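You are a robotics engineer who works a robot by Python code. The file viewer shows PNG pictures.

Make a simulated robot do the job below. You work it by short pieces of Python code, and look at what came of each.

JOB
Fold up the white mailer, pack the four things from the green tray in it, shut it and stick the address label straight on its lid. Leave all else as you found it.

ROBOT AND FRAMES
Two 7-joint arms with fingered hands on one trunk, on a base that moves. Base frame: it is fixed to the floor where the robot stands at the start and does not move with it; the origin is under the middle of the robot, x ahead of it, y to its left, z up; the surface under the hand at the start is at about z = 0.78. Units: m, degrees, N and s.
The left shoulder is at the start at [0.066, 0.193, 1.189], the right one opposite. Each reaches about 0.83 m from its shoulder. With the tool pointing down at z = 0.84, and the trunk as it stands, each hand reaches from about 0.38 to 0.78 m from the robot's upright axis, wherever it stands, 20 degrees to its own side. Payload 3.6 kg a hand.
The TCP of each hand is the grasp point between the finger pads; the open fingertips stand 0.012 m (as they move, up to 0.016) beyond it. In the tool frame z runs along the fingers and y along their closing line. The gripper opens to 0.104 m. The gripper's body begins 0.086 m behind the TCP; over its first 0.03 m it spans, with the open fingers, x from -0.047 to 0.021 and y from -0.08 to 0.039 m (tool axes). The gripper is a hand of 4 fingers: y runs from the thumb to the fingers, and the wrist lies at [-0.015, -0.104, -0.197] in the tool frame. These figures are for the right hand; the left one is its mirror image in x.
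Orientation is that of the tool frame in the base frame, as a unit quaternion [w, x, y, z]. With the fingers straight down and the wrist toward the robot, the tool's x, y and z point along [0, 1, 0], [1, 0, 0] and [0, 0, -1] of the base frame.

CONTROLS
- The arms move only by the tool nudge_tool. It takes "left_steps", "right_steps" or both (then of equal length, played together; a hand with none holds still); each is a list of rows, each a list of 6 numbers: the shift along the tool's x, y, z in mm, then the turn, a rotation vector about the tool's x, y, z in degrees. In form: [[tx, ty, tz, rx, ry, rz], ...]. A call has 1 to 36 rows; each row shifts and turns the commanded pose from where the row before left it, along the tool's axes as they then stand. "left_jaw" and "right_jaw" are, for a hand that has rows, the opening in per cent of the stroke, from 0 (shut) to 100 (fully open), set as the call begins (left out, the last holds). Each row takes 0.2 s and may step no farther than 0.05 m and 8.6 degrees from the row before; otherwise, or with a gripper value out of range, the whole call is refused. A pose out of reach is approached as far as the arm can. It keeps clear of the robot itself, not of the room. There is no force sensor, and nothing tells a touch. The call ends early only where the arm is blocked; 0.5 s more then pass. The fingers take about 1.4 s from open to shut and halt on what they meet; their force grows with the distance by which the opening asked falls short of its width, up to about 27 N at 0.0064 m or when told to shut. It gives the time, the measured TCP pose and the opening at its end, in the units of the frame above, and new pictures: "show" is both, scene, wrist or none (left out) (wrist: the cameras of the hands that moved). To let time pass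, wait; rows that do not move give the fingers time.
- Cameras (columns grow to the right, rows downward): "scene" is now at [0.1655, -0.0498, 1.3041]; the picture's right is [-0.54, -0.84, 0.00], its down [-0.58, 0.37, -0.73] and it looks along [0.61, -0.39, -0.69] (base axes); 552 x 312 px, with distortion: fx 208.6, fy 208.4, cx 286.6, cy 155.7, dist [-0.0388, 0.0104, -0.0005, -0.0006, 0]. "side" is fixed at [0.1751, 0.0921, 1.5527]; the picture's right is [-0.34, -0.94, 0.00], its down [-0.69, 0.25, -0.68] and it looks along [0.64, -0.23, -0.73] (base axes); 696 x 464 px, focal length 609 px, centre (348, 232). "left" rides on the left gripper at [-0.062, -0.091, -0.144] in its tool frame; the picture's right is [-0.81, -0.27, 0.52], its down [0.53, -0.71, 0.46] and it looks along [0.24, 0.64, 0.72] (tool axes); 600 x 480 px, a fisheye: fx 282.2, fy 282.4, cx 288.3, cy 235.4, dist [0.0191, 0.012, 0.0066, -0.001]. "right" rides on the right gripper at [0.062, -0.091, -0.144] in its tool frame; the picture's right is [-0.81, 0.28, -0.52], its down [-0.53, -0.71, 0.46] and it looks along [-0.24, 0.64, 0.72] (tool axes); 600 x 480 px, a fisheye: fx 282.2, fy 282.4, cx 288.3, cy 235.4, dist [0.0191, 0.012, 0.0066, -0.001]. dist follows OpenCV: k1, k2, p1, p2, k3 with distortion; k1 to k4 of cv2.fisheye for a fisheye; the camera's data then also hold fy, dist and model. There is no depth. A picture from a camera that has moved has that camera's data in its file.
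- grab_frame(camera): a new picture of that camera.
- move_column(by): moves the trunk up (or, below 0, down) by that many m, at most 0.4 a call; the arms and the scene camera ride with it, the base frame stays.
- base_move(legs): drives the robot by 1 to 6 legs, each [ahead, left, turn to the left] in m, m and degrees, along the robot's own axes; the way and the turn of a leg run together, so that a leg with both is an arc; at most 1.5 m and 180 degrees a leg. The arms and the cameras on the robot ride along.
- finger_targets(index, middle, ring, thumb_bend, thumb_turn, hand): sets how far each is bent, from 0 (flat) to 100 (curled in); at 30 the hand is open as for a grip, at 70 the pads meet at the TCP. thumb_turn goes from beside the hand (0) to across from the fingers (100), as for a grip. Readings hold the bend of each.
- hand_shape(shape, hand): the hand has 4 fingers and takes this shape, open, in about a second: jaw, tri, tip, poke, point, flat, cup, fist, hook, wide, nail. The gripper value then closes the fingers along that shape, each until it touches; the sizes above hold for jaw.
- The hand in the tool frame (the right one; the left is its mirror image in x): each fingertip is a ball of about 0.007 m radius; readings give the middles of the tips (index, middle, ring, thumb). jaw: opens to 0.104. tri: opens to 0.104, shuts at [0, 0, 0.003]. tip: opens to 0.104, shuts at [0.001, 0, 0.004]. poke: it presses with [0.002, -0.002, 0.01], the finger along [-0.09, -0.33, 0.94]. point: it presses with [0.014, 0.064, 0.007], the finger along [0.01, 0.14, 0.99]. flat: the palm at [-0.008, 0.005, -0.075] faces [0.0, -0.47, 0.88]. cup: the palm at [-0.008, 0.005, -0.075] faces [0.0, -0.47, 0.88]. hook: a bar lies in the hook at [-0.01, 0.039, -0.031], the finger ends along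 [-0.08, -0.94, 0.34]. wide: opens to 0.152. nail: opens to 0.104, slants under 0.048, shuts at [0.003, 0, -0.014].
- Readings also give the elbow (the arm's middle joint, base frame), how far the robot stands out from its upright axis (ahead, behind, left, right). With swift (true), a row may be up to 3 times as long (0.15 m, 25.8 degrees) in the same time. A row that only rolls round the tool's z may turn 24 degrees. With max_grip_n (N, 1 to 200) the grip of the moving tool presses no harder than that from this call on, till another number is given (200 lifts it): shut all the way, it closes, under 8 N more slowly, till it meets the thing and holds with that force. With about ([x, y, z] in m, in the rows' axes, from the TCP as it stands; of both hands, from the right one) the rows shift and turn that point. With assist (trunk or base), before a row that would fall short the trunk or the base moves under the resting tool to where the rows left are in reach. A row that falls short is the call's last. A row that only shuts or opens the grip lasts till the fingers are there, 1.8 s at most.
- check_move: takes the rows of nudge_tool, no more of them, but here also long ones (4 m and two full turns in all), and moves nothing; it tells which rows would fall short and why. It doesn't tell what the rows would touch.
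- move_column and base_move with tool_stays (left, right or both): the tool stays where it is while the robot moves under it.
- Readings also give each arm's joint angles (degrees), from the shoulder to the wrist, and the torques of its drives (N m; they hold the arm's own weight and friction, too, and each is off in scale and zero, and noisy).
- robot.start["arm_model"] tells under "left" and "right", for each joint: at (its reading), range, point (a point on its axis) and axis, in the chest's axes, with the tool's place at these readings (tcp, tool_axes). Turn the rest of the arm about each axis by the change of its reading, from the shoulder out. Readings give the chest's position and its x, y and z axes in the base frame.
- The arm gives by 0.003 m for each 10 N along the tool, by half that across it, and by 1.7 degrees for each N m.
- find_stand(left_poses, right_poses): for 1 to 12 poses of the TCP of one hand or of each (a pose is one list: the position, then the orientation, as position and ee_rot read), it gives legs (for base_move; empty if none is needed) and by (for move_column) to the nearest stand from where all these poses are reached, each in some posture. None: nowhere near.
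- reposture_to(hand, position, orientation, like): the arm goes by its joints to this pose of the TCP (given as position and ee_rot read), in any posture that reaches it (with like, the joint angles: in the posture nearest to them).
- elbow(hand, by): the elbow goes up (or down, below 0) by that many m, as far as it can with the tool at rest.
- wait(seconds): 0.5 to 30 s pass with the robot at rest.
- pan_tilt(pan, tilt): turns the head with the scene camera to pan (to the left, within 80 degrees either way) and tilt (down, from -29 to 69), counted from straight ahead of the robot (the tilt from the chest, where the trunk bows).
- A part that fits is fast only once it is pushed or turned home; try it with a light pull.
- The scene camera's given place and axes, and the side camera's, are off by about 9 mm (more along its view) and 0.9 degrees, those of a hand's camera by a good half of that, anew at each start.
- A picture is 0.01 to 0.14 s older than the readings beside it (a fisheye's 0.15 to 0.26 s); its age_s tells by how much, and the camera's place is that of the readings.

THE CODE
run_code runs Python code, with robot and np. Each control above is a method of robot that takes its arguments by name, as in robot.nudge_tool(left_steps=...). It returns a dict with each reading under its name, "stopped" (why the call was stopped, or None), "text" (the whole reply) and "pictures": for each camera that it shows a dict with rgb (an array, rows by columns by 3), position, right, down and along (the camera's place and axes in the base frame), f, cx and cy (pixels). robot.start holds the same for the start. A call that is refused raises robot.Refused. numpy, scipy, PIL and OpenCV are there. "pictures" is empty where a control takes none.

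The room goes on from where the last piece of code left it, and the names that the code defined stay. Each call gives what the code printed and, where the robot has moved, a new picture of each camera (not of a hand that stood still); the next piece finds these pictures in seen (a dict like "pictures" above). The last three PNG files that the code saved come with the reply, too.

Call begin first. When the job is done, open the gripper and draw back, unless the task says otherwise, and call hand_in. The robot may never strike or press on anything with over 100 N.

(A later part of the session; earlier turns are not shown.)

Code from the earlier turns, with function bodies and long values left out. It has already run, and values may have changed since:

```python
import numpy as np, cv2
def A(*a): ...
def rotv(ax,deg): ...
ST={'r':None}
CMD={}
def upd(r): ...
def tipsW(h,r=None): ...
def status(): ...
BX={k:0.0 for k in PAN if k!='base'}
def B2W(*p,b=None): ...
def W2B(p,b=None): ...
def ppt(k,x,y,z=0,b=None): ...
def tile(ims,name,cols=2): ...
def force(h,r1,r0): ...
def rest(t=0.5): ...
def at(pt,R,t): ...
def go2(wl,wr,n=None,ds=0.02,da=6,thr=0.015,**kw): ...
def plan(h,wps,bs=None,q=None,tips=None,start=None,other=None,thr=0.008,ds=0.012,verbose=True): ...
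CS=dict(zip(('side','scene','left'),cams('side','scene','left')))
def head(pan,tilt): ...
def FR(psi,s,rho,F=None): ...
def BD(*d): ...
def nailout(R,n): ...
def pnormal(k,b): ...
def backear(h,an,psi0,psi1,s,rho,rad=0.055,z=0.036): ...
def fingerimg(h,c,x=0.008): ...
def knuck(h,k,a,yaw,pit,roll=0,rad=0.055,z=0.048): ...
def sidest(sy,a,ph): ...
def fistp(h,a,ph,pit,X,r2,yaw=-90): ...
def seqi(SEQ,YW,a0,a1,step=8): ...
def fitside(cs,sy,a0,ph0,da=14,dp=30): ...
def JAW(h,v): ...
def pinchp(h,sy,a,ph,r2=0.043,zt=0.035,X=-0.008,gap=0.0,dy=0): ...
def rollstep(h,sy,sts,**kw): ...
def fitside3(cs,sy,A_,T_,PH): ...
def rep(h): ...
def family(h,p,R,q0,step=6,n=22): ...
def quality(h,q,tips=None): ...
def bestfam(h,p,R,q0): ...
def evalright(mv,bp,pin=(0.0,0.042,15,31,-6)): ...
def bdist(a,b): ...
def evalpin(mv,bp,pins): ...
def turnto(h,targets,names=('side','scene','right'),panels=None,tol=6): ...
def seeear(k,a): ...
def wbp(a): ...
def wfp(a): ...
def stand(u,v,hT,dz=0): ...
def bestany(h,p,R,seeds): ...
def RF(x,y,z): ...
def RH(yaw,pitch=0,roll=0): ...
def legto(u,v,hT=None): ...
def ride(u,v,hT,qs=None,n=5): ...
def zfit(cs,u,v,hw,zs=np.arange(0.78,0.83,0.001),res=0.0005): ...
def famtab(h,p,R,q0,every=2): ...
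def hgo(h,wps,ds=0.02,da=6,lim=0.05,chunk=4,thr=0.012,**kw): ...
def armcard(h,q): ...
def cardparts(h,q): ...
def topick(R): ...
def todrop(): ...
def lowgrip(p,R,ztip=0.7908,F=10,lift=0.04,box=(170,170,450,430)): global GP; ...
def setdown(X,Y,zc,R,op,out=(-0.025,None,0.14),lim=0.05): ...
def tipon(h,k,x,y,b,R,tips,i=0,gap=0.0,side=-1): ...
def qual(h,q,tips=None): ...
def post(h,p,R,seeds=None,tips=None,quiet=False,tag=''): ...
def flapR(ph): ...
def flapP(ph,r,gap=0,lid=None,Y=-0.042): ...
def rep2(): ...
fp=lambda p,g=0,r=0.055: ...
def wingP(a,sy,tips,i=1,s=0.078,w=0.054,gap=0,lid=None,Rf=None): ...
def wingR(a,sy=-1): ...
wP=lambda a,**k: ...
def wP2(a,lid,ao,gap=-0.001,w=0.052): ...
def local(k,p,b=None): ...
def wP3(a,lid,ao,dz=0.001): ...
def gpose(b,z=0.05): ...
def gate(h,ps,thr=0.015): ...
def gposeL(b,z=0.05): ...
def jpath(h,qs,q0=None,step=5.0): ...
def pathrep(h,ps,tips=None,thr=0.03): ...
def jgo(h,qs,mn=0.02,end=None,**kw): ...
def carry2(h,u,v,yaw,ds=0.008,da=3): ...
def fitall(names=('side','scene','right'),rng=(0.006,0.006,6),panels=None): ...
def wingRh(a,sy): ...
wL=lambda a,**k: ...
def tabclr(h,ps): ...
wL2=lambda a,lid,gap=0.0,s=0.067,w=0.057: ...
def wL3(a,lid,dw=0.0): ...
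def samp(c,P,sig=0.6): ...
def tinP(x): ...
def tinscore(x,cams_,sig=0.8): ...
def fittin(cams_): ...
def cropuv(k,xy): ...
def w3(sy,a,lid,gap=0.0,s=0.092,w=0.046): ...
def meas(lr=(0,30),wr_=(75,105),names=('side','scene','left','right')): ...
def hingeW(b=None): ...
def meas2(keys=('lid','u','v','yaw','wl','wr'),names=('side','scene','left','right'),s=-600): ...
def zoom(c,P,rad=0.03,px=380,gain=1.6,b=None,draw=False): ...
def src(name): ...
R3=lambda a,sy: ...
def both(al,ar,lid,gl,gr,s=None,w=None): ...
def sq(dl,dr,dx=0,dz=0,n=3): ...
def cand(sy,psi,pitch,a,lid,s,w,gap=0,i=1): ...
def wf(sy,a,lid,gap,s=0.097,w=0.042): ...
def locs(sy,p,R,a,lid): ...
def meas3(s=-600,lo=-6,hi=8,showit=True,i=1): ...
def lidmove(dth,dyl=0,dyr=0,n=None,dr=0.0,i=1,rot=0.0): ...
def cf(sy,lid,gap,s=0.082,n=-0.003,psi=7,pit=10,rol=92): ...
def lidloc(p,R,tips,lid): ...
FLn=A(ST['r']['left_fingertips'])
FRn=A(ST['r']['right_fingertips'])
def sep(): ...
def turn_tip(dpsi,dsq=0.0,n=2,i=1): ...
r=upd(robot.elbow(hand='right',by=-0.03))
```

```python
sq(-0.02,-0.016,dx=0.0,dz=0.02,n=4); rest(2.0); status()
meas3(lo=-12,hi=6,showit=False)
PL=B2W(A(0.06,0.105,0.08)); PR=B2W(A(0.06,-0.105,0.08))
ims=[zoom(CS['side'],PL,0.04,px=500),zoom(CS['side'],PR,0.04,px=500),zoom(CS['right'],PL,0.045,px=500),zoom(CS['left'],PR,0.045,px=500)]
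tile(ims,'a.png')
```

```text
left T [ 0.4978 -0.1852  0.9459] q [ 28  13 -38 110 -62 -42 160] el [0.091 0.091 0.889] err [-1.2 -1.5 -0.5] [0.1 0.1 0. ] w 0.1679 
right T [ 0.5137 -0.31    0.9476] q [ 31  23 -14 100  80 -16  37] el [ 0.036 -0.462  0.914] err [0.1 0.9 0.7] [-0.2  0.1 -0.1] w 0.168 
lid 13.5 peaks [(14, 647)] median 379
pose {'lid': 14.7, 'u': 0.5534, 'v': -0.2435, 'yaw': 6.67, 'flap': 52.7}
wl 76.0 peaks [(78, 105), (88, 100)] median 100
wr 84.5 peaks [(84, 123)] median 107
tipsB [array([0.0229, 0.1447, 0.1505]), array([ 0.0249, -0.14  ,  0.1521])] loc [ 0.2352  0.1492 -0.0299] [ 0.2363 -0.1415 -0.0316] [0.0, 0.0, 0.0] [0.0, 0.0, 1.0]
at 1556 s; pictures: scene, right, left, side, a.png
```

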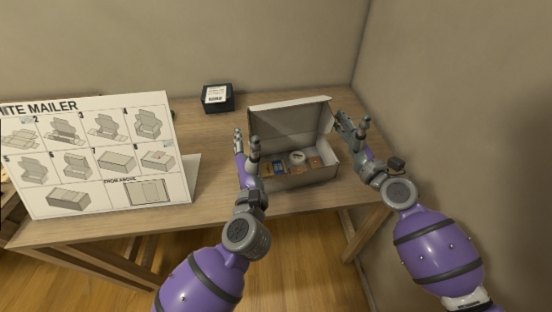

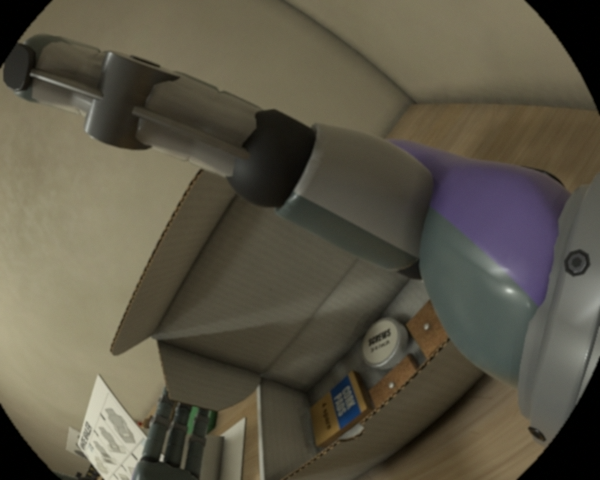

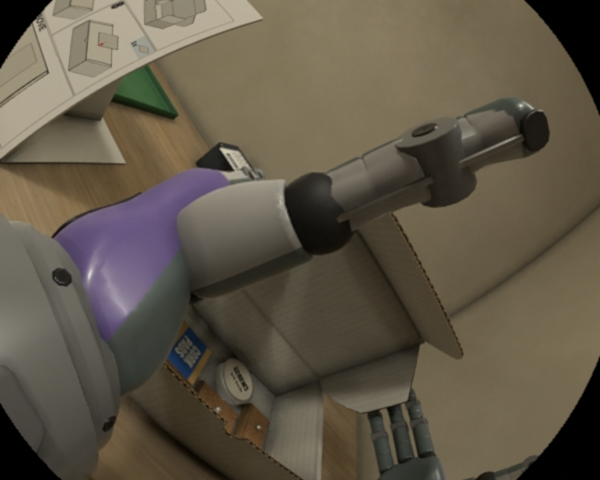

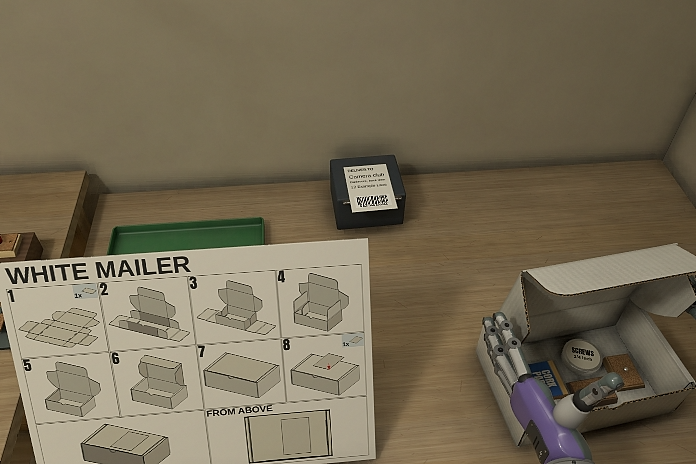

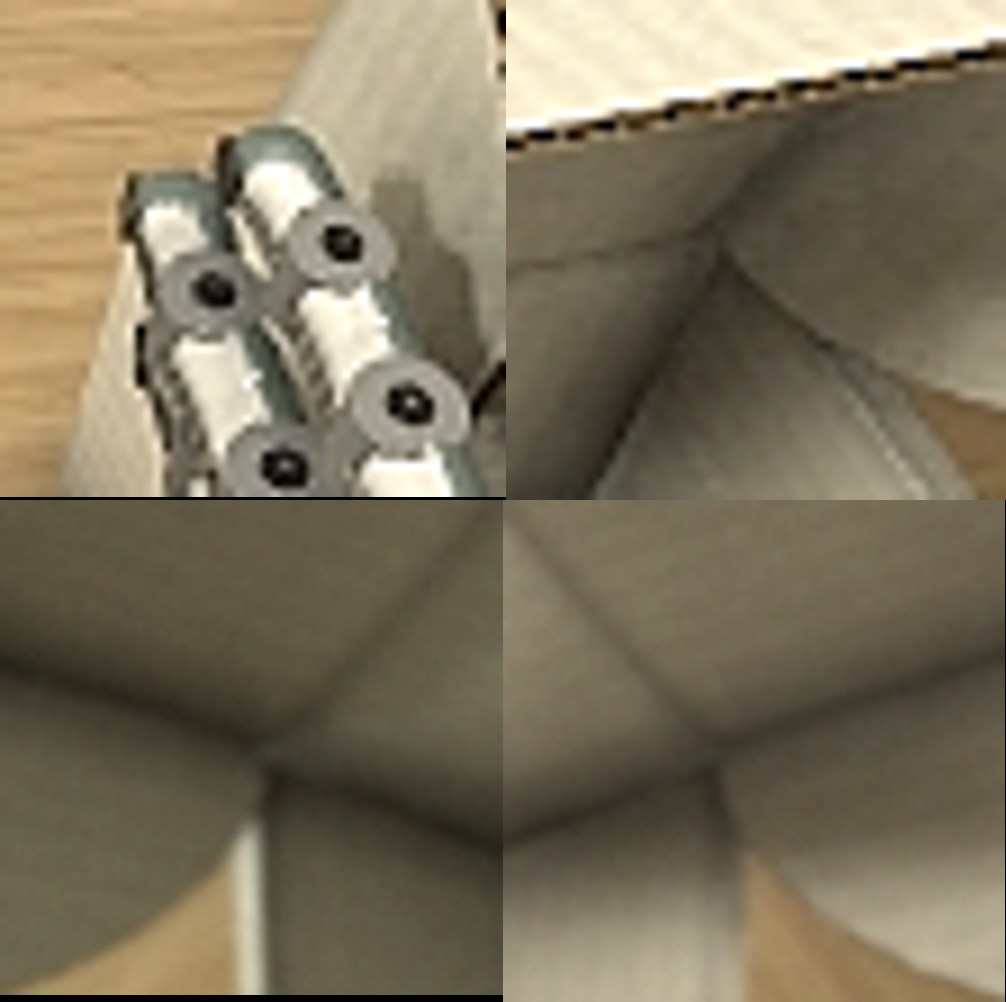

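```python
fd=A(0,0.748,0.664)
def cg(sy,lid,gap,psi,pit=8,s=0.083,back=0.016,rol=90.5,du=0.0):
    tips=FLn if sy>0 else FRn
    P=ppt('lid',0.15+s,sy*(0.1077+0.007+gap),-0.001,{**BX,'lid':lid})+BD(du,0,0)
    return at(P,FR(-sy*psi,pit,-sy*rol),tips[1]-back*fd)
BX['u']=0.5515;BX['v']=-0.242;BX['yaw']=6.5;BX['lid']=14;BX['wl']=78;BX['wr']=83
for h,sy in (('left',1),('right',-1)):
    q=plan(h,[cg(sy,14,0.03,3),cg(sy,14,-0.002,3),cg(sy,26,-0.002,3,pit=5),cg(sy,35,-0.002,12,pit=4),cg(sy,46,-0.002,18,pit=4)],bs=[{},{'wl':92,'wr':92},{'lid':26},{'lid':35},{'lid':46}])
    print(lidloc(*cg(sy,14,0,3),FLn if sy>0 else FRn,14),lidloc(*cg(sy,46,0,18,pit=4),FLn if sy>0 else FRn,46))
```

```text
0 q [ 38  14 -36 108 -41 -48 148]    | 
1 q [ 40   9 -38 104 -44 -49 148]    | ring_tip/wl:-5 index/wl:-3 ring/wl:-3 ring_tip/lid:-3 index/lid:-2 middle/wl:-1 middle/lid:2 ring/lid:4
2 q [ 36   9 -39 104 -52 -46 153]    | ring_tip/wl:-5 ring/wl:-3 index/wl:-3 ring_tip/lid:-2 middle/wl:-1 index/lid:-1 palm/wl:1 middle/lid:2
3 q [ 34  17 -39 108 -47 -38 154]    | ring_tip/wl:-6 ring/wl:-2 middle/wl:-1 ring_tip/lid:-1 index/wl:-1 index/lid:0 middle/lid:1 middle_tip/lid:4
4 q [ 32  22 -40 111 -44 -32 155]    | ring_tip/wl:-6 ring/wl:-2 middle/wl:-1 middle/lid:0 middle_tip/lid:1 index/wl:2 ring_tip/lid:3 index/lid:3
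[[102.0, 111.0, -14.0], [77.0, 114.0, -16.0], [60.0, 111.0, 1.0], [244.0, 73.0, 96.0]] [[94.0, 109.0, -21.0], [72.0, 110.0, -11.0], [64.0, 110.0, 12.0], [275.0, 111.0, 13.0]]
0 q [ 40  14 -10  96  53 -30  58]    | 
1 q [ 38  10 -10  98  46 -31  60]    | ring_tip/wr:-7 ring_tip/lid:-6 ring/wr:-6 middle/wr:0 index/wr:1 middle/lid:2 ring/lid:2 index/lid:2
2 q [ 35  12 -12  99  51 -25  56]    | ring_tip/wr:-7 ring/wr:-6 ring_tip/lid:-5 middle/wr:-1 palm/wr:0 middle/lid:2 index/wr:2 index/lid:3
3 q [ 37  27 -20  96  85 -20  37]    | ring_tip/wr:-7 ring/wr:-6 ring_tip/lid:-2 middle/wr:-1 middle/lid:1 middle_tip/lid:3 index/wr:3 index/lid:4
4 q [ 36  28 -17  94 101 -28  20]    | ring_tip/wr:-7 ring/wr:-5 middle/wr:-1 middle/lid:-1 middle_tip/lid:1 middle_tip/wr:3 ring_tip/lid:4 index/wr:7
[[101.0, -112.0, -15.0], [77.0, -114.0, -16.0], [60.0, -113.0, 2.0], [243.0, -73.0, 96.0]] [[93.0, -110.0, -21.0], [72.0, -110.0, -11.0], [64.0, -112.0, 13.0], [274.0, -110.0, 13.0]]
at 1556 s; pictures: none, as the robot has not moved
```

```python
G_=dict(s=0.082,back=0.025,rol=89.5)
r=go2([cg(1,14,0.035,8,**G_)],[cg(-1,14,0.035,8,**G_)],ds=0.01); print(r['stopped']); rest(); status()
r=go2([cg(1,14,-0.001,8,**G_)],[cg(-1,14,-0.001,8,**G_)],ds=0.005); print(r['stopped']); R0=rest(); status()
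BX['wl']=93;BX['wr']=93; meas3(lo=-9,hi=10); print(sep())
```

```text
None
left T [ 0.5505 -0.173   0.9552] q [ 38  18 -35 109 -33 -42 145] el [0.145 0.116 0.91 ] err [-2.1 -1.8  1.4] [-0.2  0.2 -0.3] w 0.1682 
right T [ 0.5698 -0.311   0.9527] q [ 44  22 -15  90  70 -28  48] el [ 0.101 -0.46   0.932] err [ 1.1 -0.  -0.9] [-0.2 -0.4 -0. ] w 0.168 
None
left T [ 0.5551 -0.205   0.9538] q [ 39  12 -36 105 -37 -43 144] el [0.152 0.08  0.904] err [-1.6  2.  -0. ] [0.  0.2 0.2] w 0.1689 
right T [ 0.5664 -0.2776  0.9531] q [ 42  17 -16  94  58 -28  55] el [ 0.101 -0.437  0.92 ] err [ 1.8 -2.4 -0.5] [-0.4 -0.2 -0.3] w 0.168 
lid 14.5 peaks [(14, 571)] median 294
pose {'lid': 14.5, 'u': 0.5537, 'v': -0.242, 'yaw': 6.5, 'flap': 52.7}
wl 83.0 peaks [(84, 92), (99, 83)] median 81
wr 88.5 peaks [(87, 109), (102, 71)] median 80
tipsB [array([0.0807, 0.1119, 0.1515]), array([ 0.0833, -0.1116,  0.1518])] loc [ 0.2233  0.0853 -0.0094] [ 0.223  -0.0819 -0.0073] [0.0, 0.0, 0.0] [0.0, 0.0, 0.0]
(array([222.4, 223.5, 223.2]), array([111. , 111.9, 111.9]))
at 1561 s; pictures: scene, right, left, side, a.png
```

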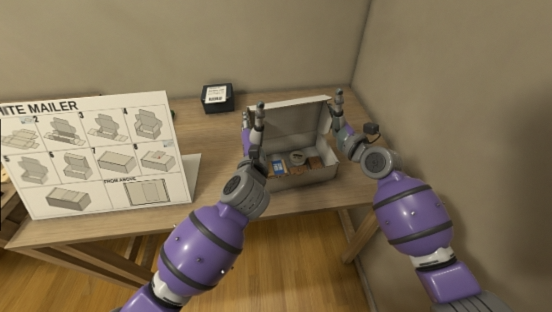

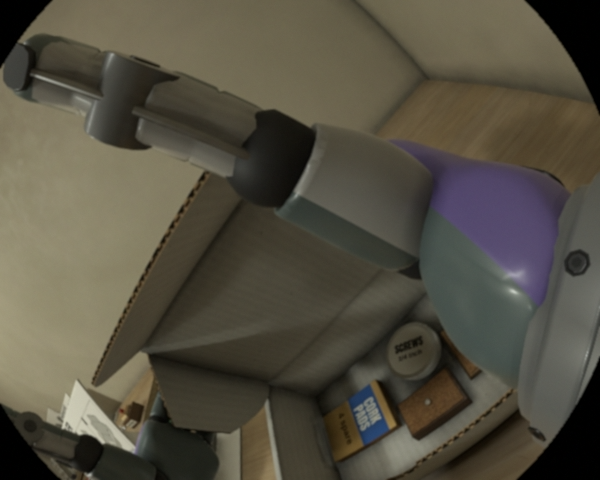

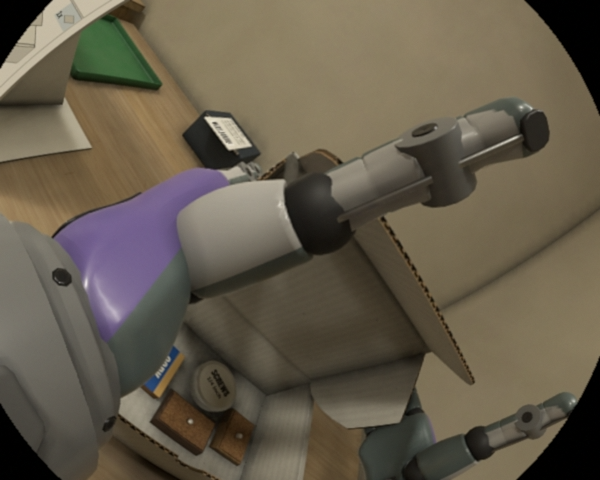

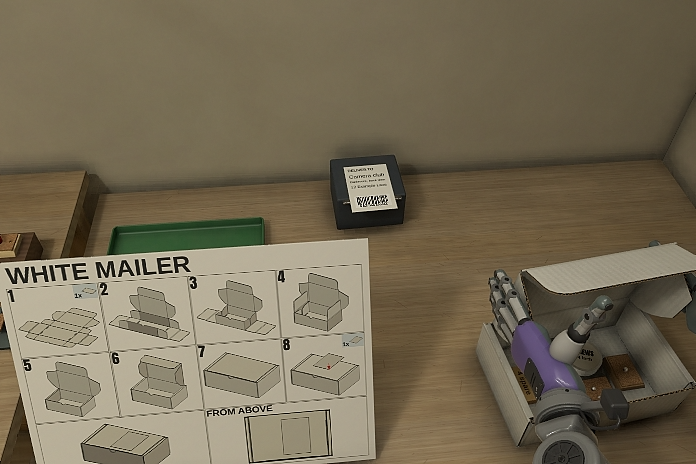

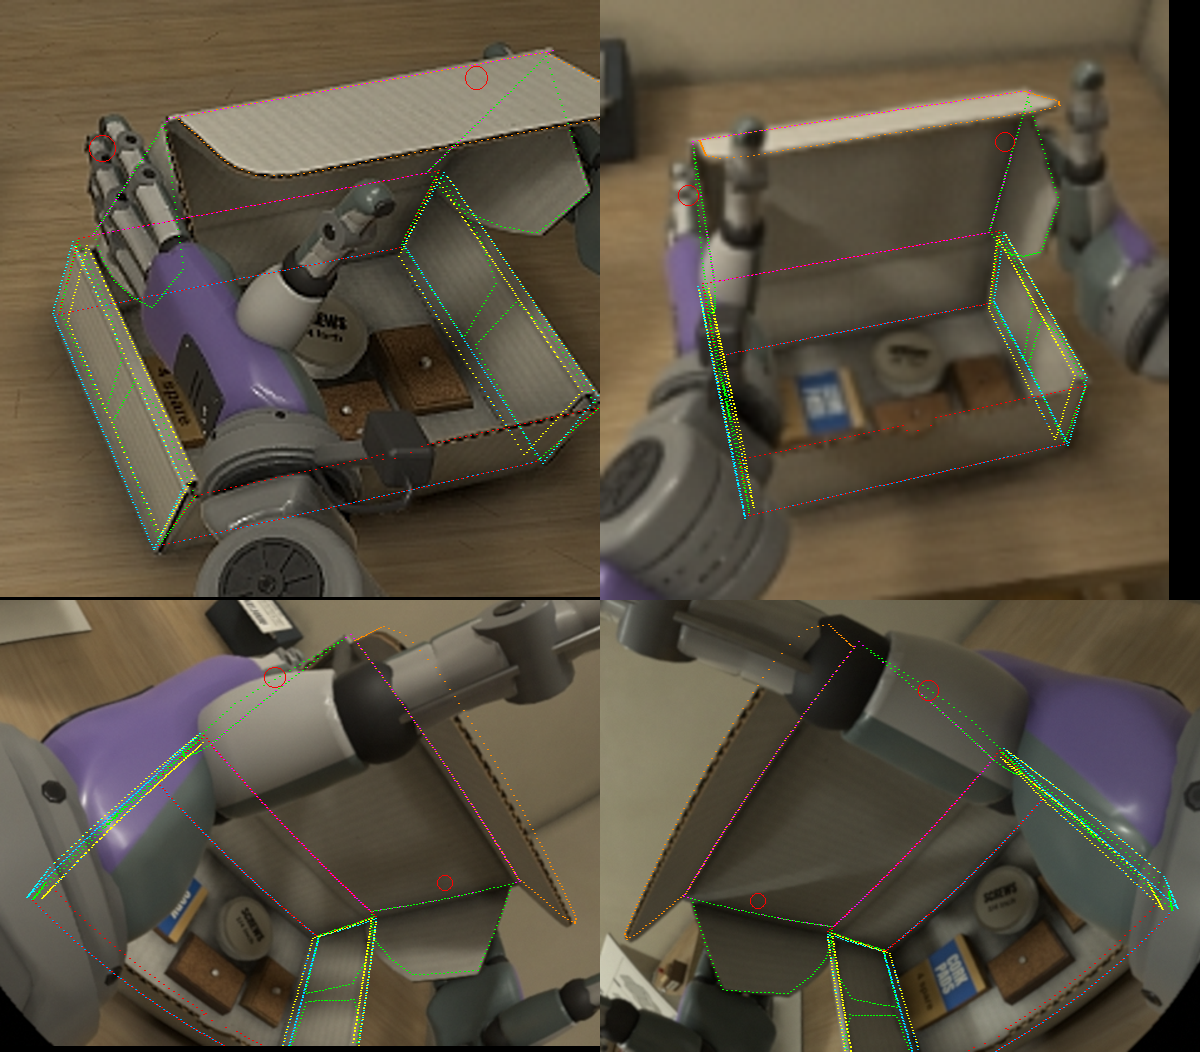

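```python
def gboth(lid,gap,psil,psir=None,pit=8,n=3,prev=None,**k):
    psir=psil if psir is None else psir
    r=go2([cg(1,lid,gap,psil,pit=pit,**{**G_,**k})],[cg(-1,lid,gap,psir,pit=pit,**{**G_,**k})],n=n); rest(); return r
r=gboth(14.5,-0.009,1,3,n=4); print(r['stopped']); status()
BX['wl']=94;BX['wr']=95; meas3(lo=-9,hi=10); print(sep()); print(force('left',ST['r'],R0).round(1),force('right',ST['r'],R0).round(1))
```

```text
None
left T [ 0.5677 -0.2144  0.9538] q [ 40   5 -36 100 -47 -48 147] el [0.155 0.038 0.904] err [-2.   5.1  0.1] [ 0.2 -0.   0.5] w 0.1698 
right T [ 0.5729 -0.269   0.9518] q [ 40  11 -13  96  42 -29  63] el [ 0.095 -0.402  0.909] err [ 1.1 -6.6 -1.6] [-0.8  0.1 -0.8] w 0.1681 
lid 13.0 peaks [(13, 558)] median 315
pose {'lid': 13.0, 'u': 0.5545, 'v': -0.2428, 'yaw': 6.05, 'flap': 53.26}
wl 89.0 peaks [(90, 103), (100, 98)] median 96
wr 99.0 peaks [(100, 119)] median 99
tipsB [array([0.0806, 0.1116, 0.1521]), array([ 0.0834, -0.1092,  0.1507])] loc [ 0.2244  0.0864 -0.0069] [ 0.2225 -0.0834 -0.0009] [0.0, 0.0, 0.0] [0.0, 0.0, 0.0]
(array([224.4, 220.8, 222.6]), array([115.1, 111.6, 110.5]))
[-0.9  7.8 -0. ] [  0.4 -10.4   0.2]
at 1563 s; pictures: scene, right, left, side, a.png
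```

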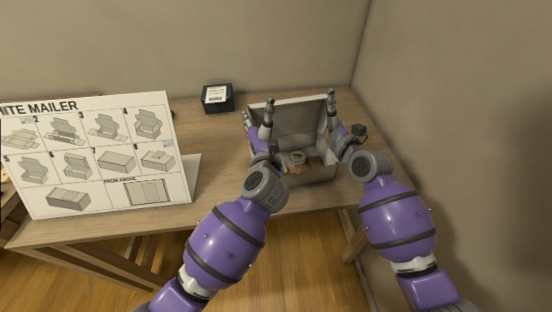

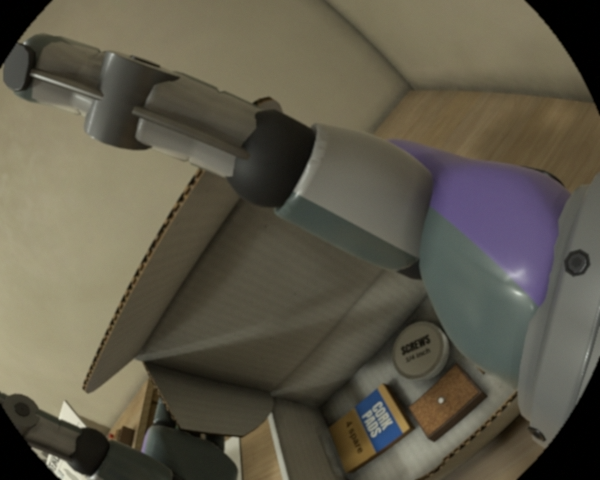

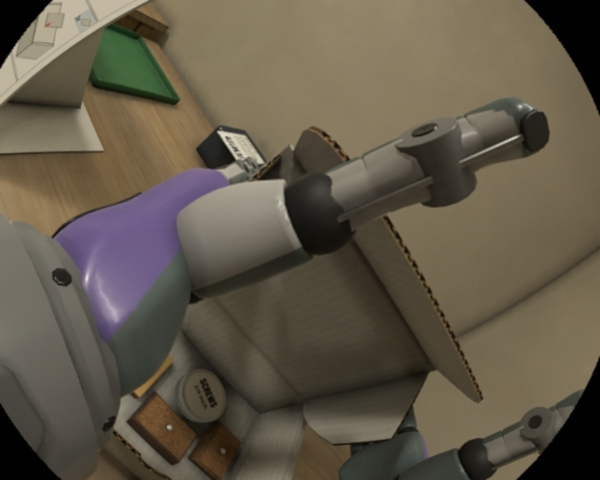

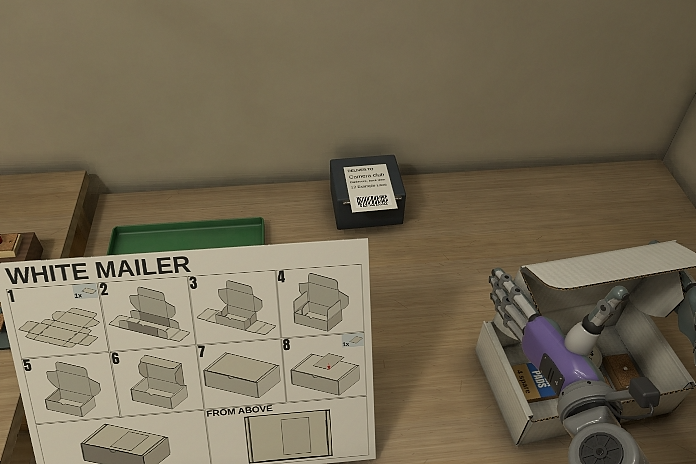

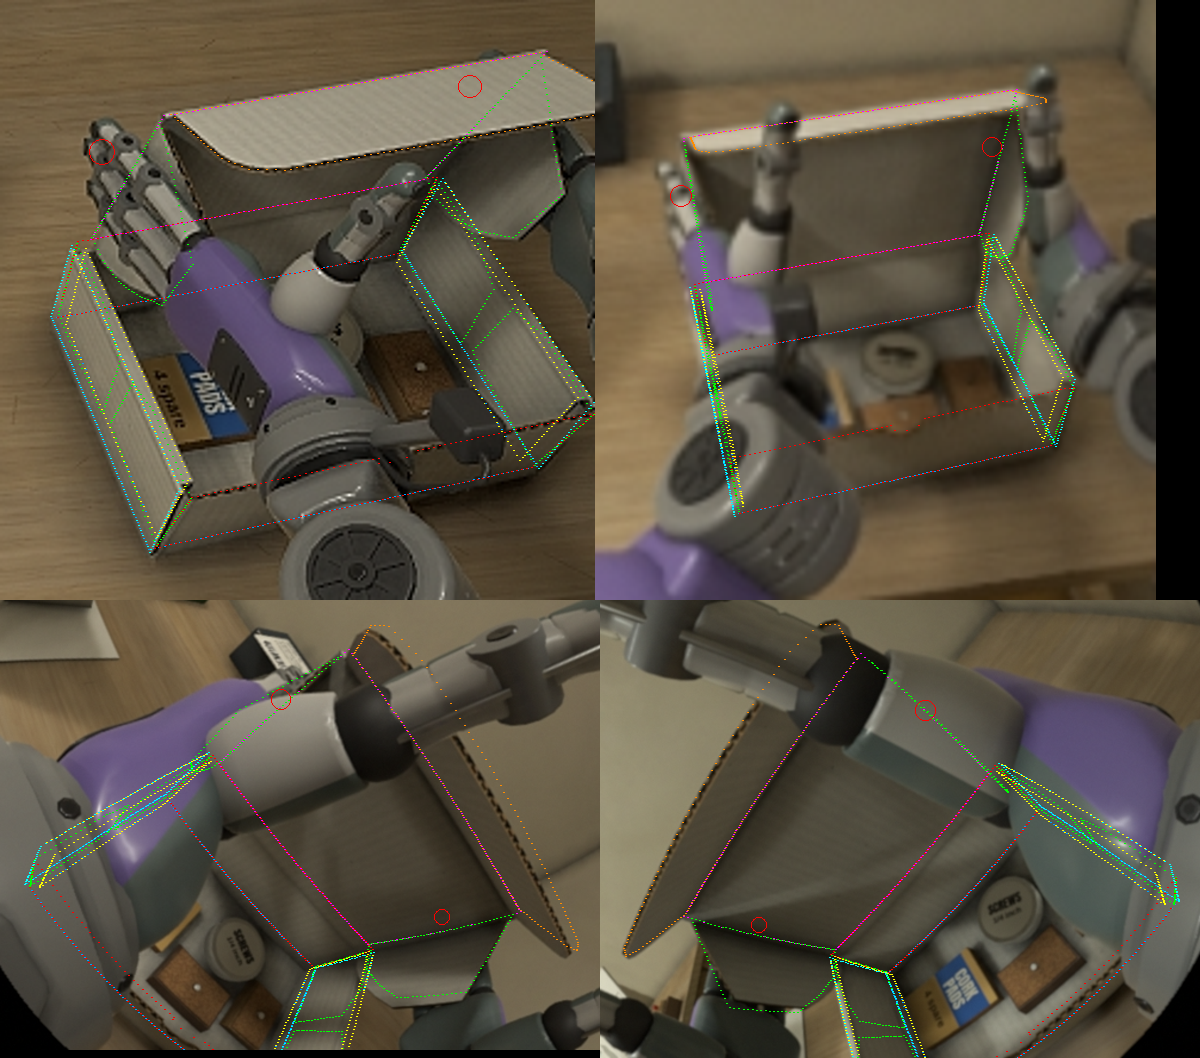

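```python
def gmove(dth,dpsi=(0,0),dpit=0,dr=0.0,dsq=0.0,n=None,back=0.025):
    hp,ax=hingeW(); n=n or max(2,int(abs(dth)/2),int(max(map(abs,dpsi))/2)); out={}
    for h,sy,dp in (('left',1,dpsi[0]),('right',-1,dpsi[1])):
        c=CMD[h][0]+CMD[h][1]@((FLn if sy>0 else FRn)[1]-back*fd); rad=c-hp; rad=rad-ax*(rad@ax); o=[]
        for f in np.linspace(0,1,n+1)[1:]:
            d=rotv(ax,dth*f)@(rad*(1-dr*f/np.linalg.norm(rad)))-rad+BD(0,-sy*dsq*f,0)
            Q=rotv(A(0,0,1),-sy*dp*f)@rotv(ax,-dpit*f); o.append((c+d+Q@(CMD[h][0]-c),Q@CMD[h][1]))
        out[h]=o
    r=go2(out['left'],out['right'],n=1); BX['lid']+=dth; rest(); return r
r=gmove(15,dpsi=(-1,1),dpit=-3,dr=0.002); print(r['stopped']); status()
meas3(lo=-9,hi=10); print(sep())
```

```text
None
left T [ 0.5479 -0.2168  0.9432] q [ 36   4 -36  99 -58 -46 153] el [0.132 0.037 0.898] err [-3.6  5.3  1. ] [ 0.5 -0.3  0.8] w 0.1686 
right T [ 0.5515 -0.272   0.9441] q [ 37  17 -17  97  49 -20  61] el [ 0.078 -0.431  0.91 ] err [ 0.9 -6.5  1.9] [-0.9 -0.6 -0.9] w 0.1683 
lid 24.0 peaks [(25, 602), (34, 225)] median 230
pose {'lid': 23.44, 'u': 0.553, 'v': -0.2435, 'yaw': 6.05, 'flap': 53.82}
wl 97.0 peaks [(98, 96), (89, 96)] median 90
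wr 101.5 peaks [(102, 93)] median 77
tipsB [array([0.0611, 0.1134, 0.1456]), array([ 0.0658, -0.1098,  0.1489])] loc [ 0.2209  0.0926 -0.0069] [ 0.2222 -0.0874 -0.0013] [0.0, 0.0, 0.0] [0.0, 0.0, 0.0]
(array([225.6, 223.1, 223.1]), array([116.4, 113.4, 112.1]))
at 1565 s; pictures: scene, right, left, side, a.png
```

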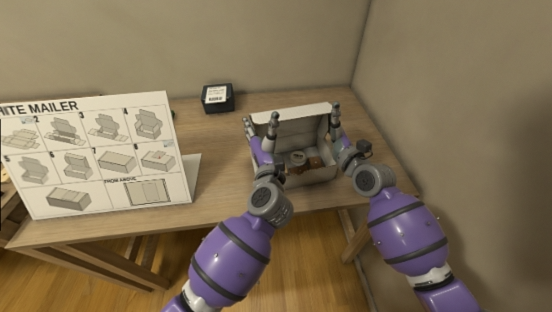

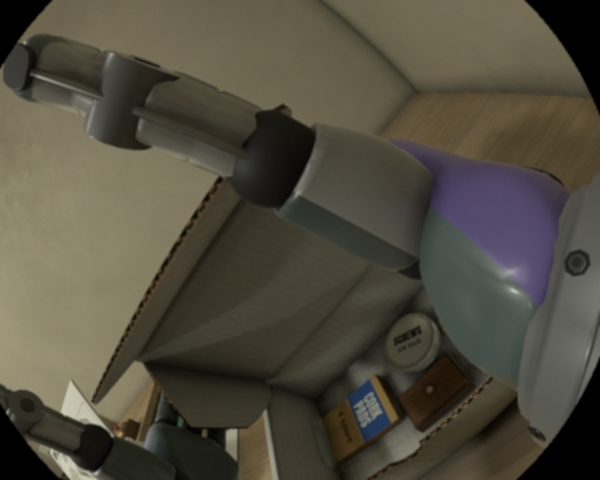

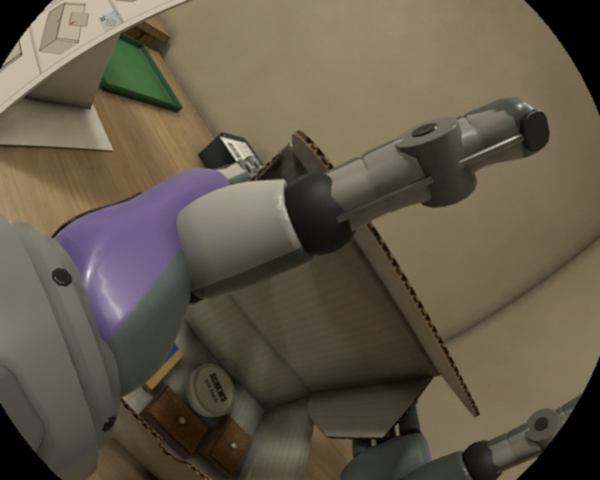

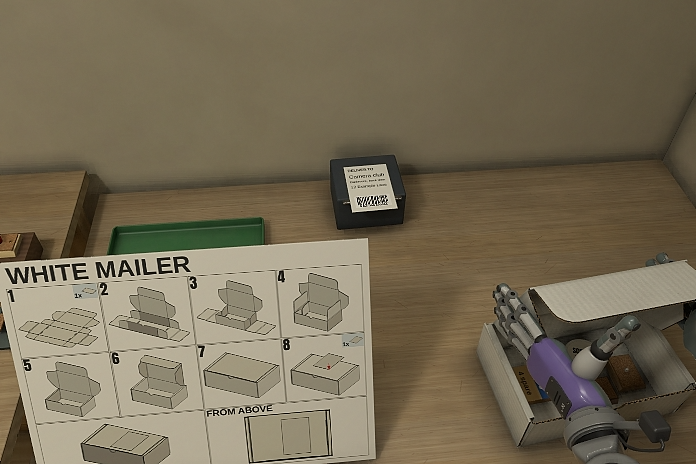

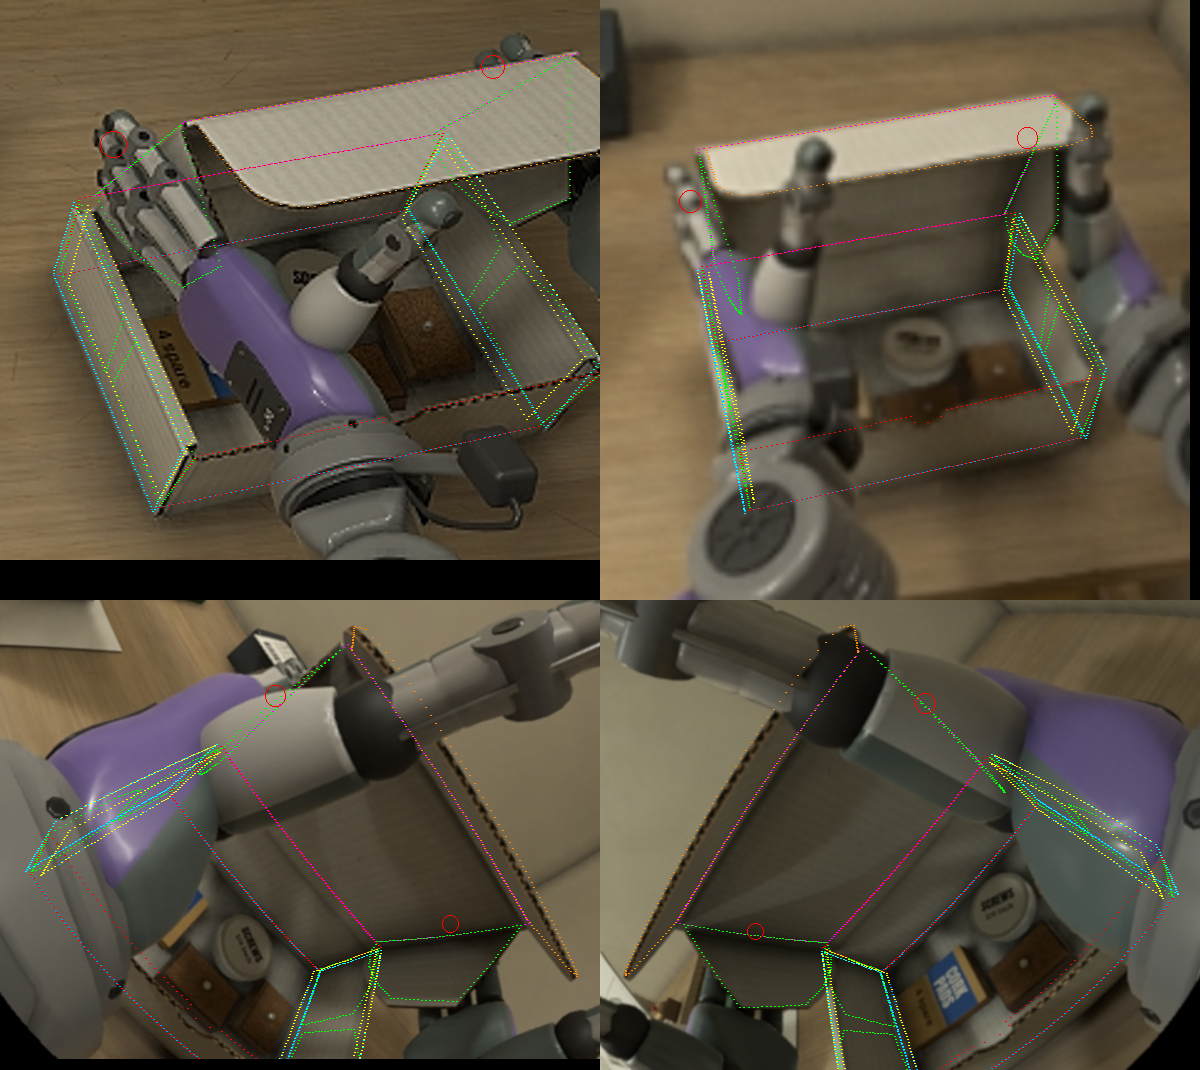

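```python
r=gmove(10,dpsi=(11,9),dpit=0,dr=0.001,dsq=0.0); print(r['stopped']); status()
BX['wl']=90;BX['wr']=92
meas3(lo=-9,hi=10); print(sep())
```

```text
None
left T [ 0.5235 -0.2105  0.9359] q [ 34  13 -38 106 -47 -39 150] el [0.123 0.085 0.898] err [-0.4  5.4  1.9] [ 0.7 -0.4  1.3] w 0.1683 
right T [ 0.531  -0.2819  0.9349] q [ 44  34 -33  94  89 -10  38] el [ 0.081 -0.51   0.953] err [ 3.  -5.7  0.7] [-0.8 -0.9 -1.2] w 0.1681 wallR:0.042(upper)
lid 30.9 peaks [(30, 704)] median 204
pose {'lid': 32.14, 'u': 0.553, 'v': -0.2428, 'yaw': 6.05, 'flap': 49.66}
wl 83.5 peaks [(82, 105), (93, 104), (99, 104)] median 102
wr 94.5 peaks [(95, 75), (84, 55)] median 63
tipsB [array([0.0521, 0.1087, 0.1388]), array([ 0.0564, -0.1092,  0.1396])] loc [ 0.2171  0.0947 -0.0049] [ 0.2156 -0.0898 -0.003 ] [0.0, 0.0, 0.0] [0.0, 0.0, 0.0]
(array([217.2, 217.8, 222.1]), array([111.2, 108.7, 111.9]))
at 1567 s; pictures: scene, right, left, side, a.png
```

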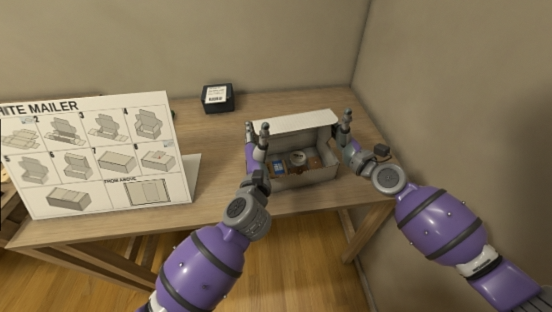

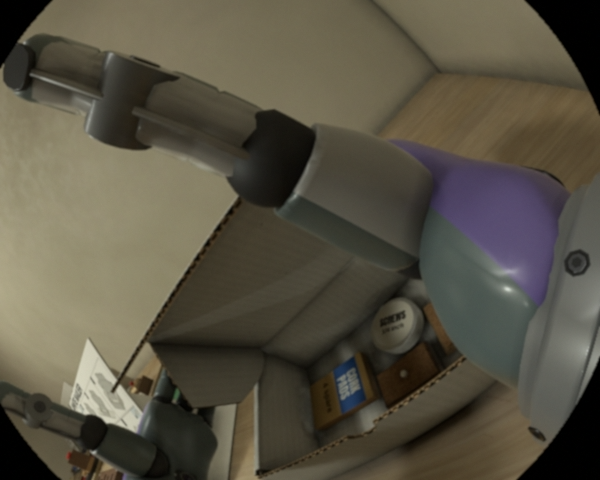

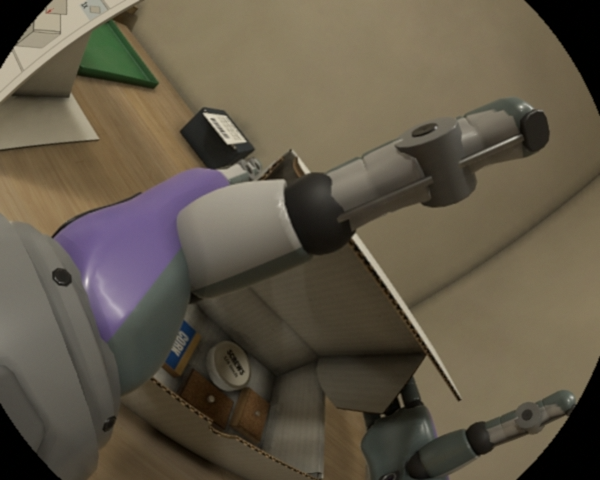

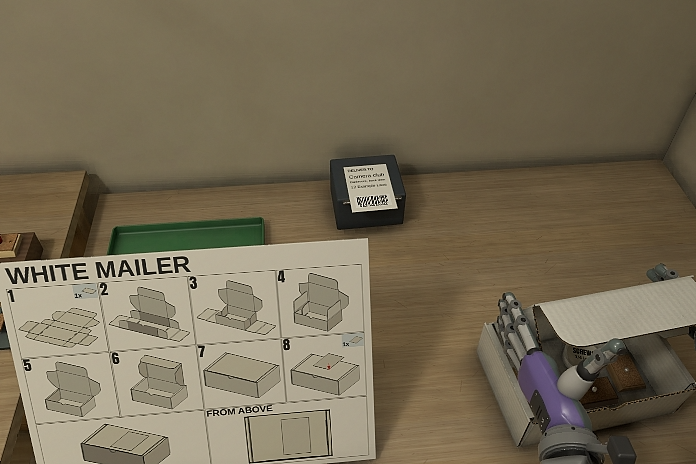

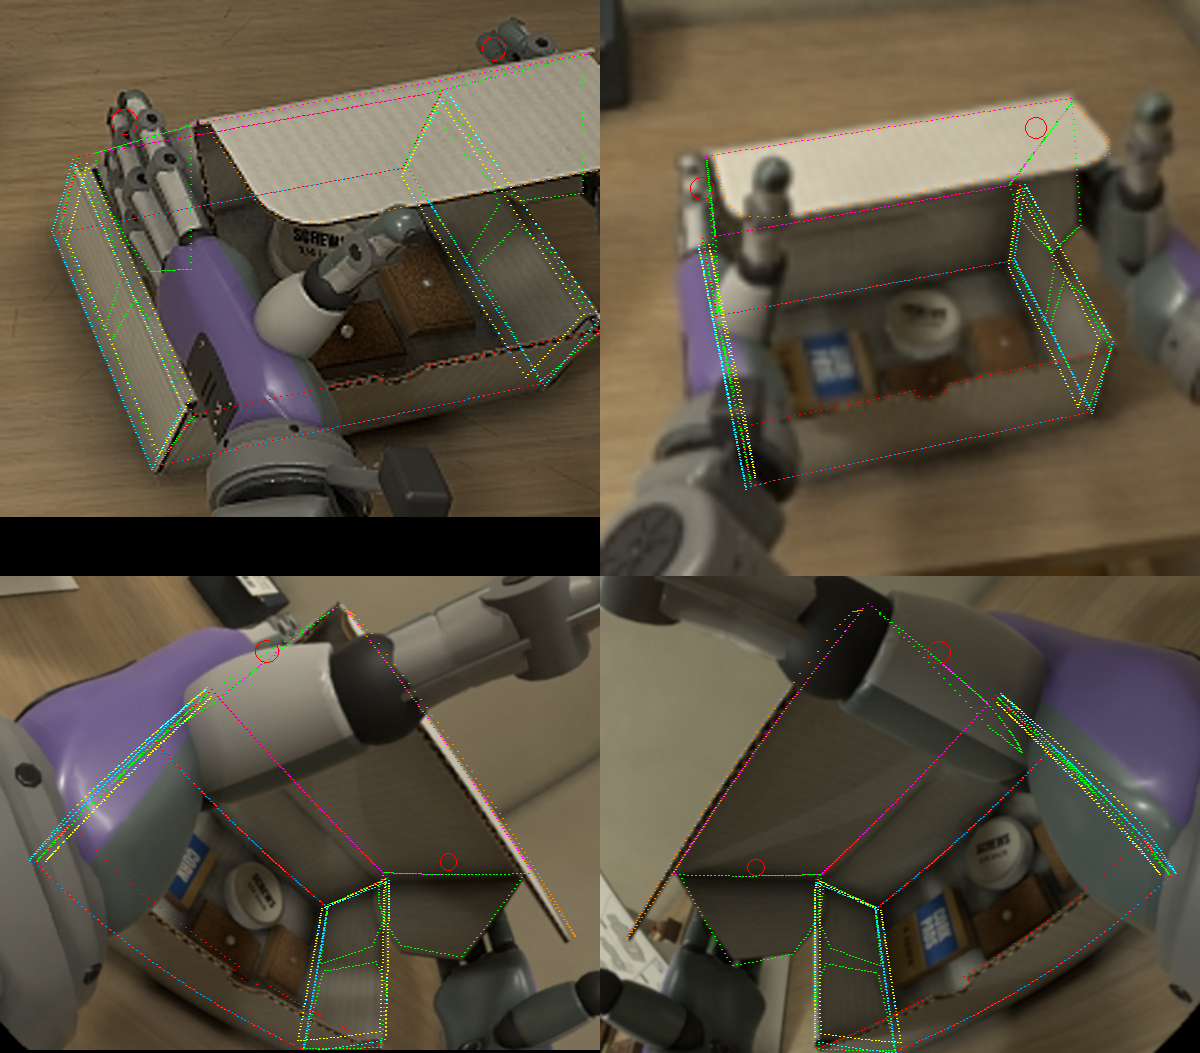

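```python
r=upd(robot.elbow(hand='right',by=-0.05)); print(r['stopped']); status()
BX['wl']=88;BX['wr']=88
r=gmove(16,dpsi=(5,3),dpit=3,dr=0.0,dsq=0.0); print(r['stopped']); status()
meas3(lo=-6,hi=8); print(sep()); print([np.round([W2B(t) for t in tipsW(h)],3).tolist() for h in ('left','right')])
```

```text
None
left T [ 0.5234 -0.2103  0.9357] q [ 34  13 -38 106 -47 -39 150] el [0.124 0.089 0.898] err [-0.4  5.6  1.7] [ 0.7 -0.1  1.5] w 0.1685 
right T [ 0.5305 -0.2838  0.9356] q [ 36  16 -10  95  77 -30  32] el [ 0.068 -0.427  0.908] err [ 2.4 -7.6  1.4] [-0.6 -0.7 -1.4] w 0.1688 
None
left T [ 0.5004 -0.2094  0.9232] q [ 32  18 -39 109 -41 -37 149] el [0.115 0.114 0.903] err [-1.8  3.7  1.9] [ 0.5 -0.6  1.4] w 0.1686 
right T [ 0.5114 -0.2877  0.9239] q [ 34  19 -10  96  79 -34  33] el [ 0.052 -0.444  0.912] err [ 1.6 -6.3  1.8] [-1.  -0.8 -1.7] w 0.1684 
lid 45.1 peaks [(45, 523)] median 167
pose {'lid': 42.74, 'u': 0.547, 'v': -0.2421, 'yaw': 5.33, 'flap': 54.46}
wl 85.0 peaks [(85, 58)] median 47
wr 97.0 peaks [(96, 51)] median 43
tipsB [array([0.0394, 0.1063, 0.1216]), array([ 0.045 , -0.1072,  0.1241])] loc [ 0.2093  0.103  -0.0015] [ 0.2075 -0.0968 -0.0012] [0.0, 0.0, 0.0] [0.0, 0.0, 0.0]
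(array([212.7, 213.5, 218.7]), array([106.3, 106.3, 107.5]))
[[[0.032, 0.106, 0.148], [0.039, 0.106, 0.122], [0.028, 0.108, 0.101], [-0.112, 0.09, 0.259]], [[0.038, -0.106, 0.147], [0.045, -0.107, 0.124], [0.034, -0.111, 0.105], [-0.108, -0.096, 0.259]]]
at 1571 s; pictures: scene, right, left, side, a.png
```

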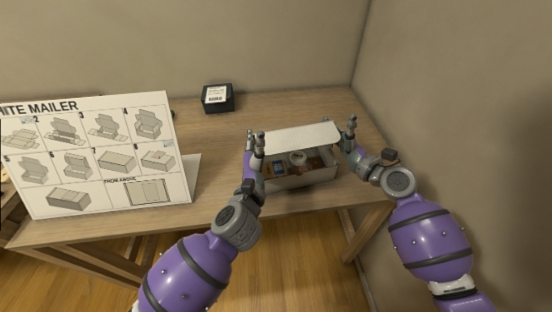

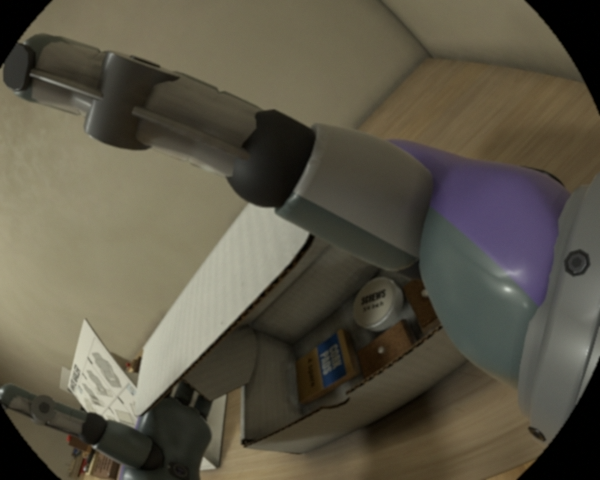

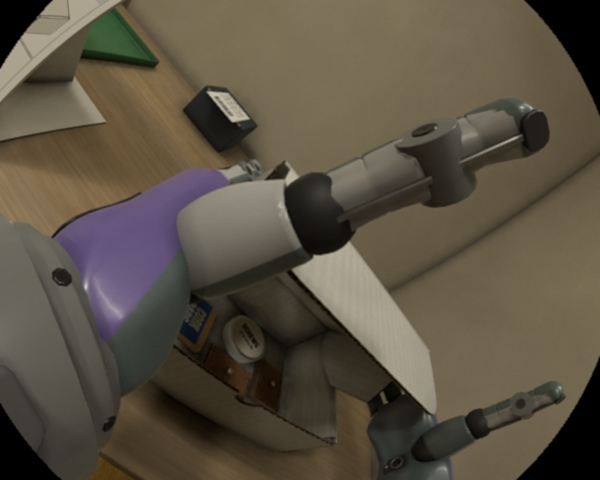

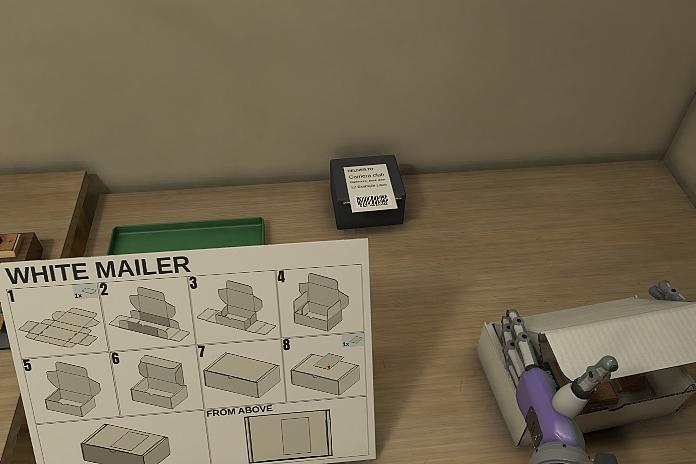

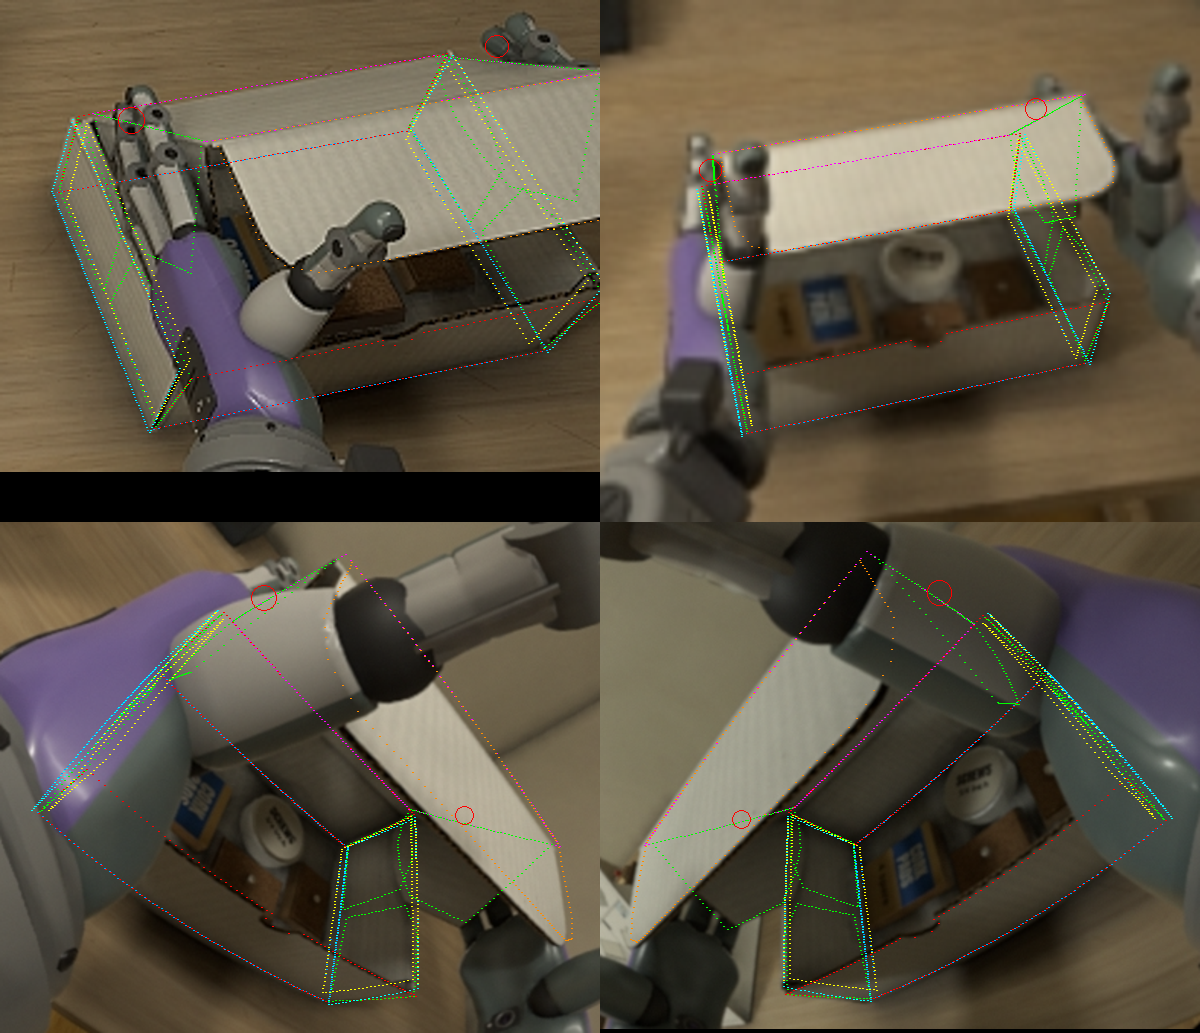

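```python
rest(8.0)
r=sq(-0.012,-0.012,n=4); r=sq(-0.028,-0.024,dz=0.01,n=3); print(r['stopped']); rest(1.5); status()
BX['lid']=34; BX['wl']=89;BX['wr']=89
meas3(lo=-6,hi=8)
```

```text
None
left T [ 0.4985 -0.1727  0.931 ] q [ 32  26 -38 114 -34 -36 150] el [0.115 0.159 0.918] err [-0.1  0.5 -0.3] [ 0.1  0.3 -0.2] w 0.1685 
right T [ 0.5146 -0.3164  0.9319] q [ 36  22  -8  93  86 -38  30] el [ 0.065 -0.463  0.922] err [ 1.5  0.8 -0.2] [-0.4 -0.1  0.1] w 0.1679 wallR:0.074(fore)
lid 31.5 peaks [(31, 653), (38, 272)] median 252
pose {'lid': 31.5, 'u': 0.5493, 'v': -0.2406, 'yaw': 6.23, 'flap': 55.02}
wl 83.0 peaks [(83, 128), (96, 95)] median 101
wr 88.0 peaks [(88, 52)] median 49
tipsB [array([0.0427, 0.1383, 0.1278]), array([ 0.043 , -0.1347,  0.1291])] loc [ 0.2123  0.1126 -0.0326] [ 0.2133 -0.1086 -0.0296] [0.0, 0.0, 0.0] [0.0, 0.0, 0.0]
at 1584 s; pictures: scene, right, left, side, a.png
```

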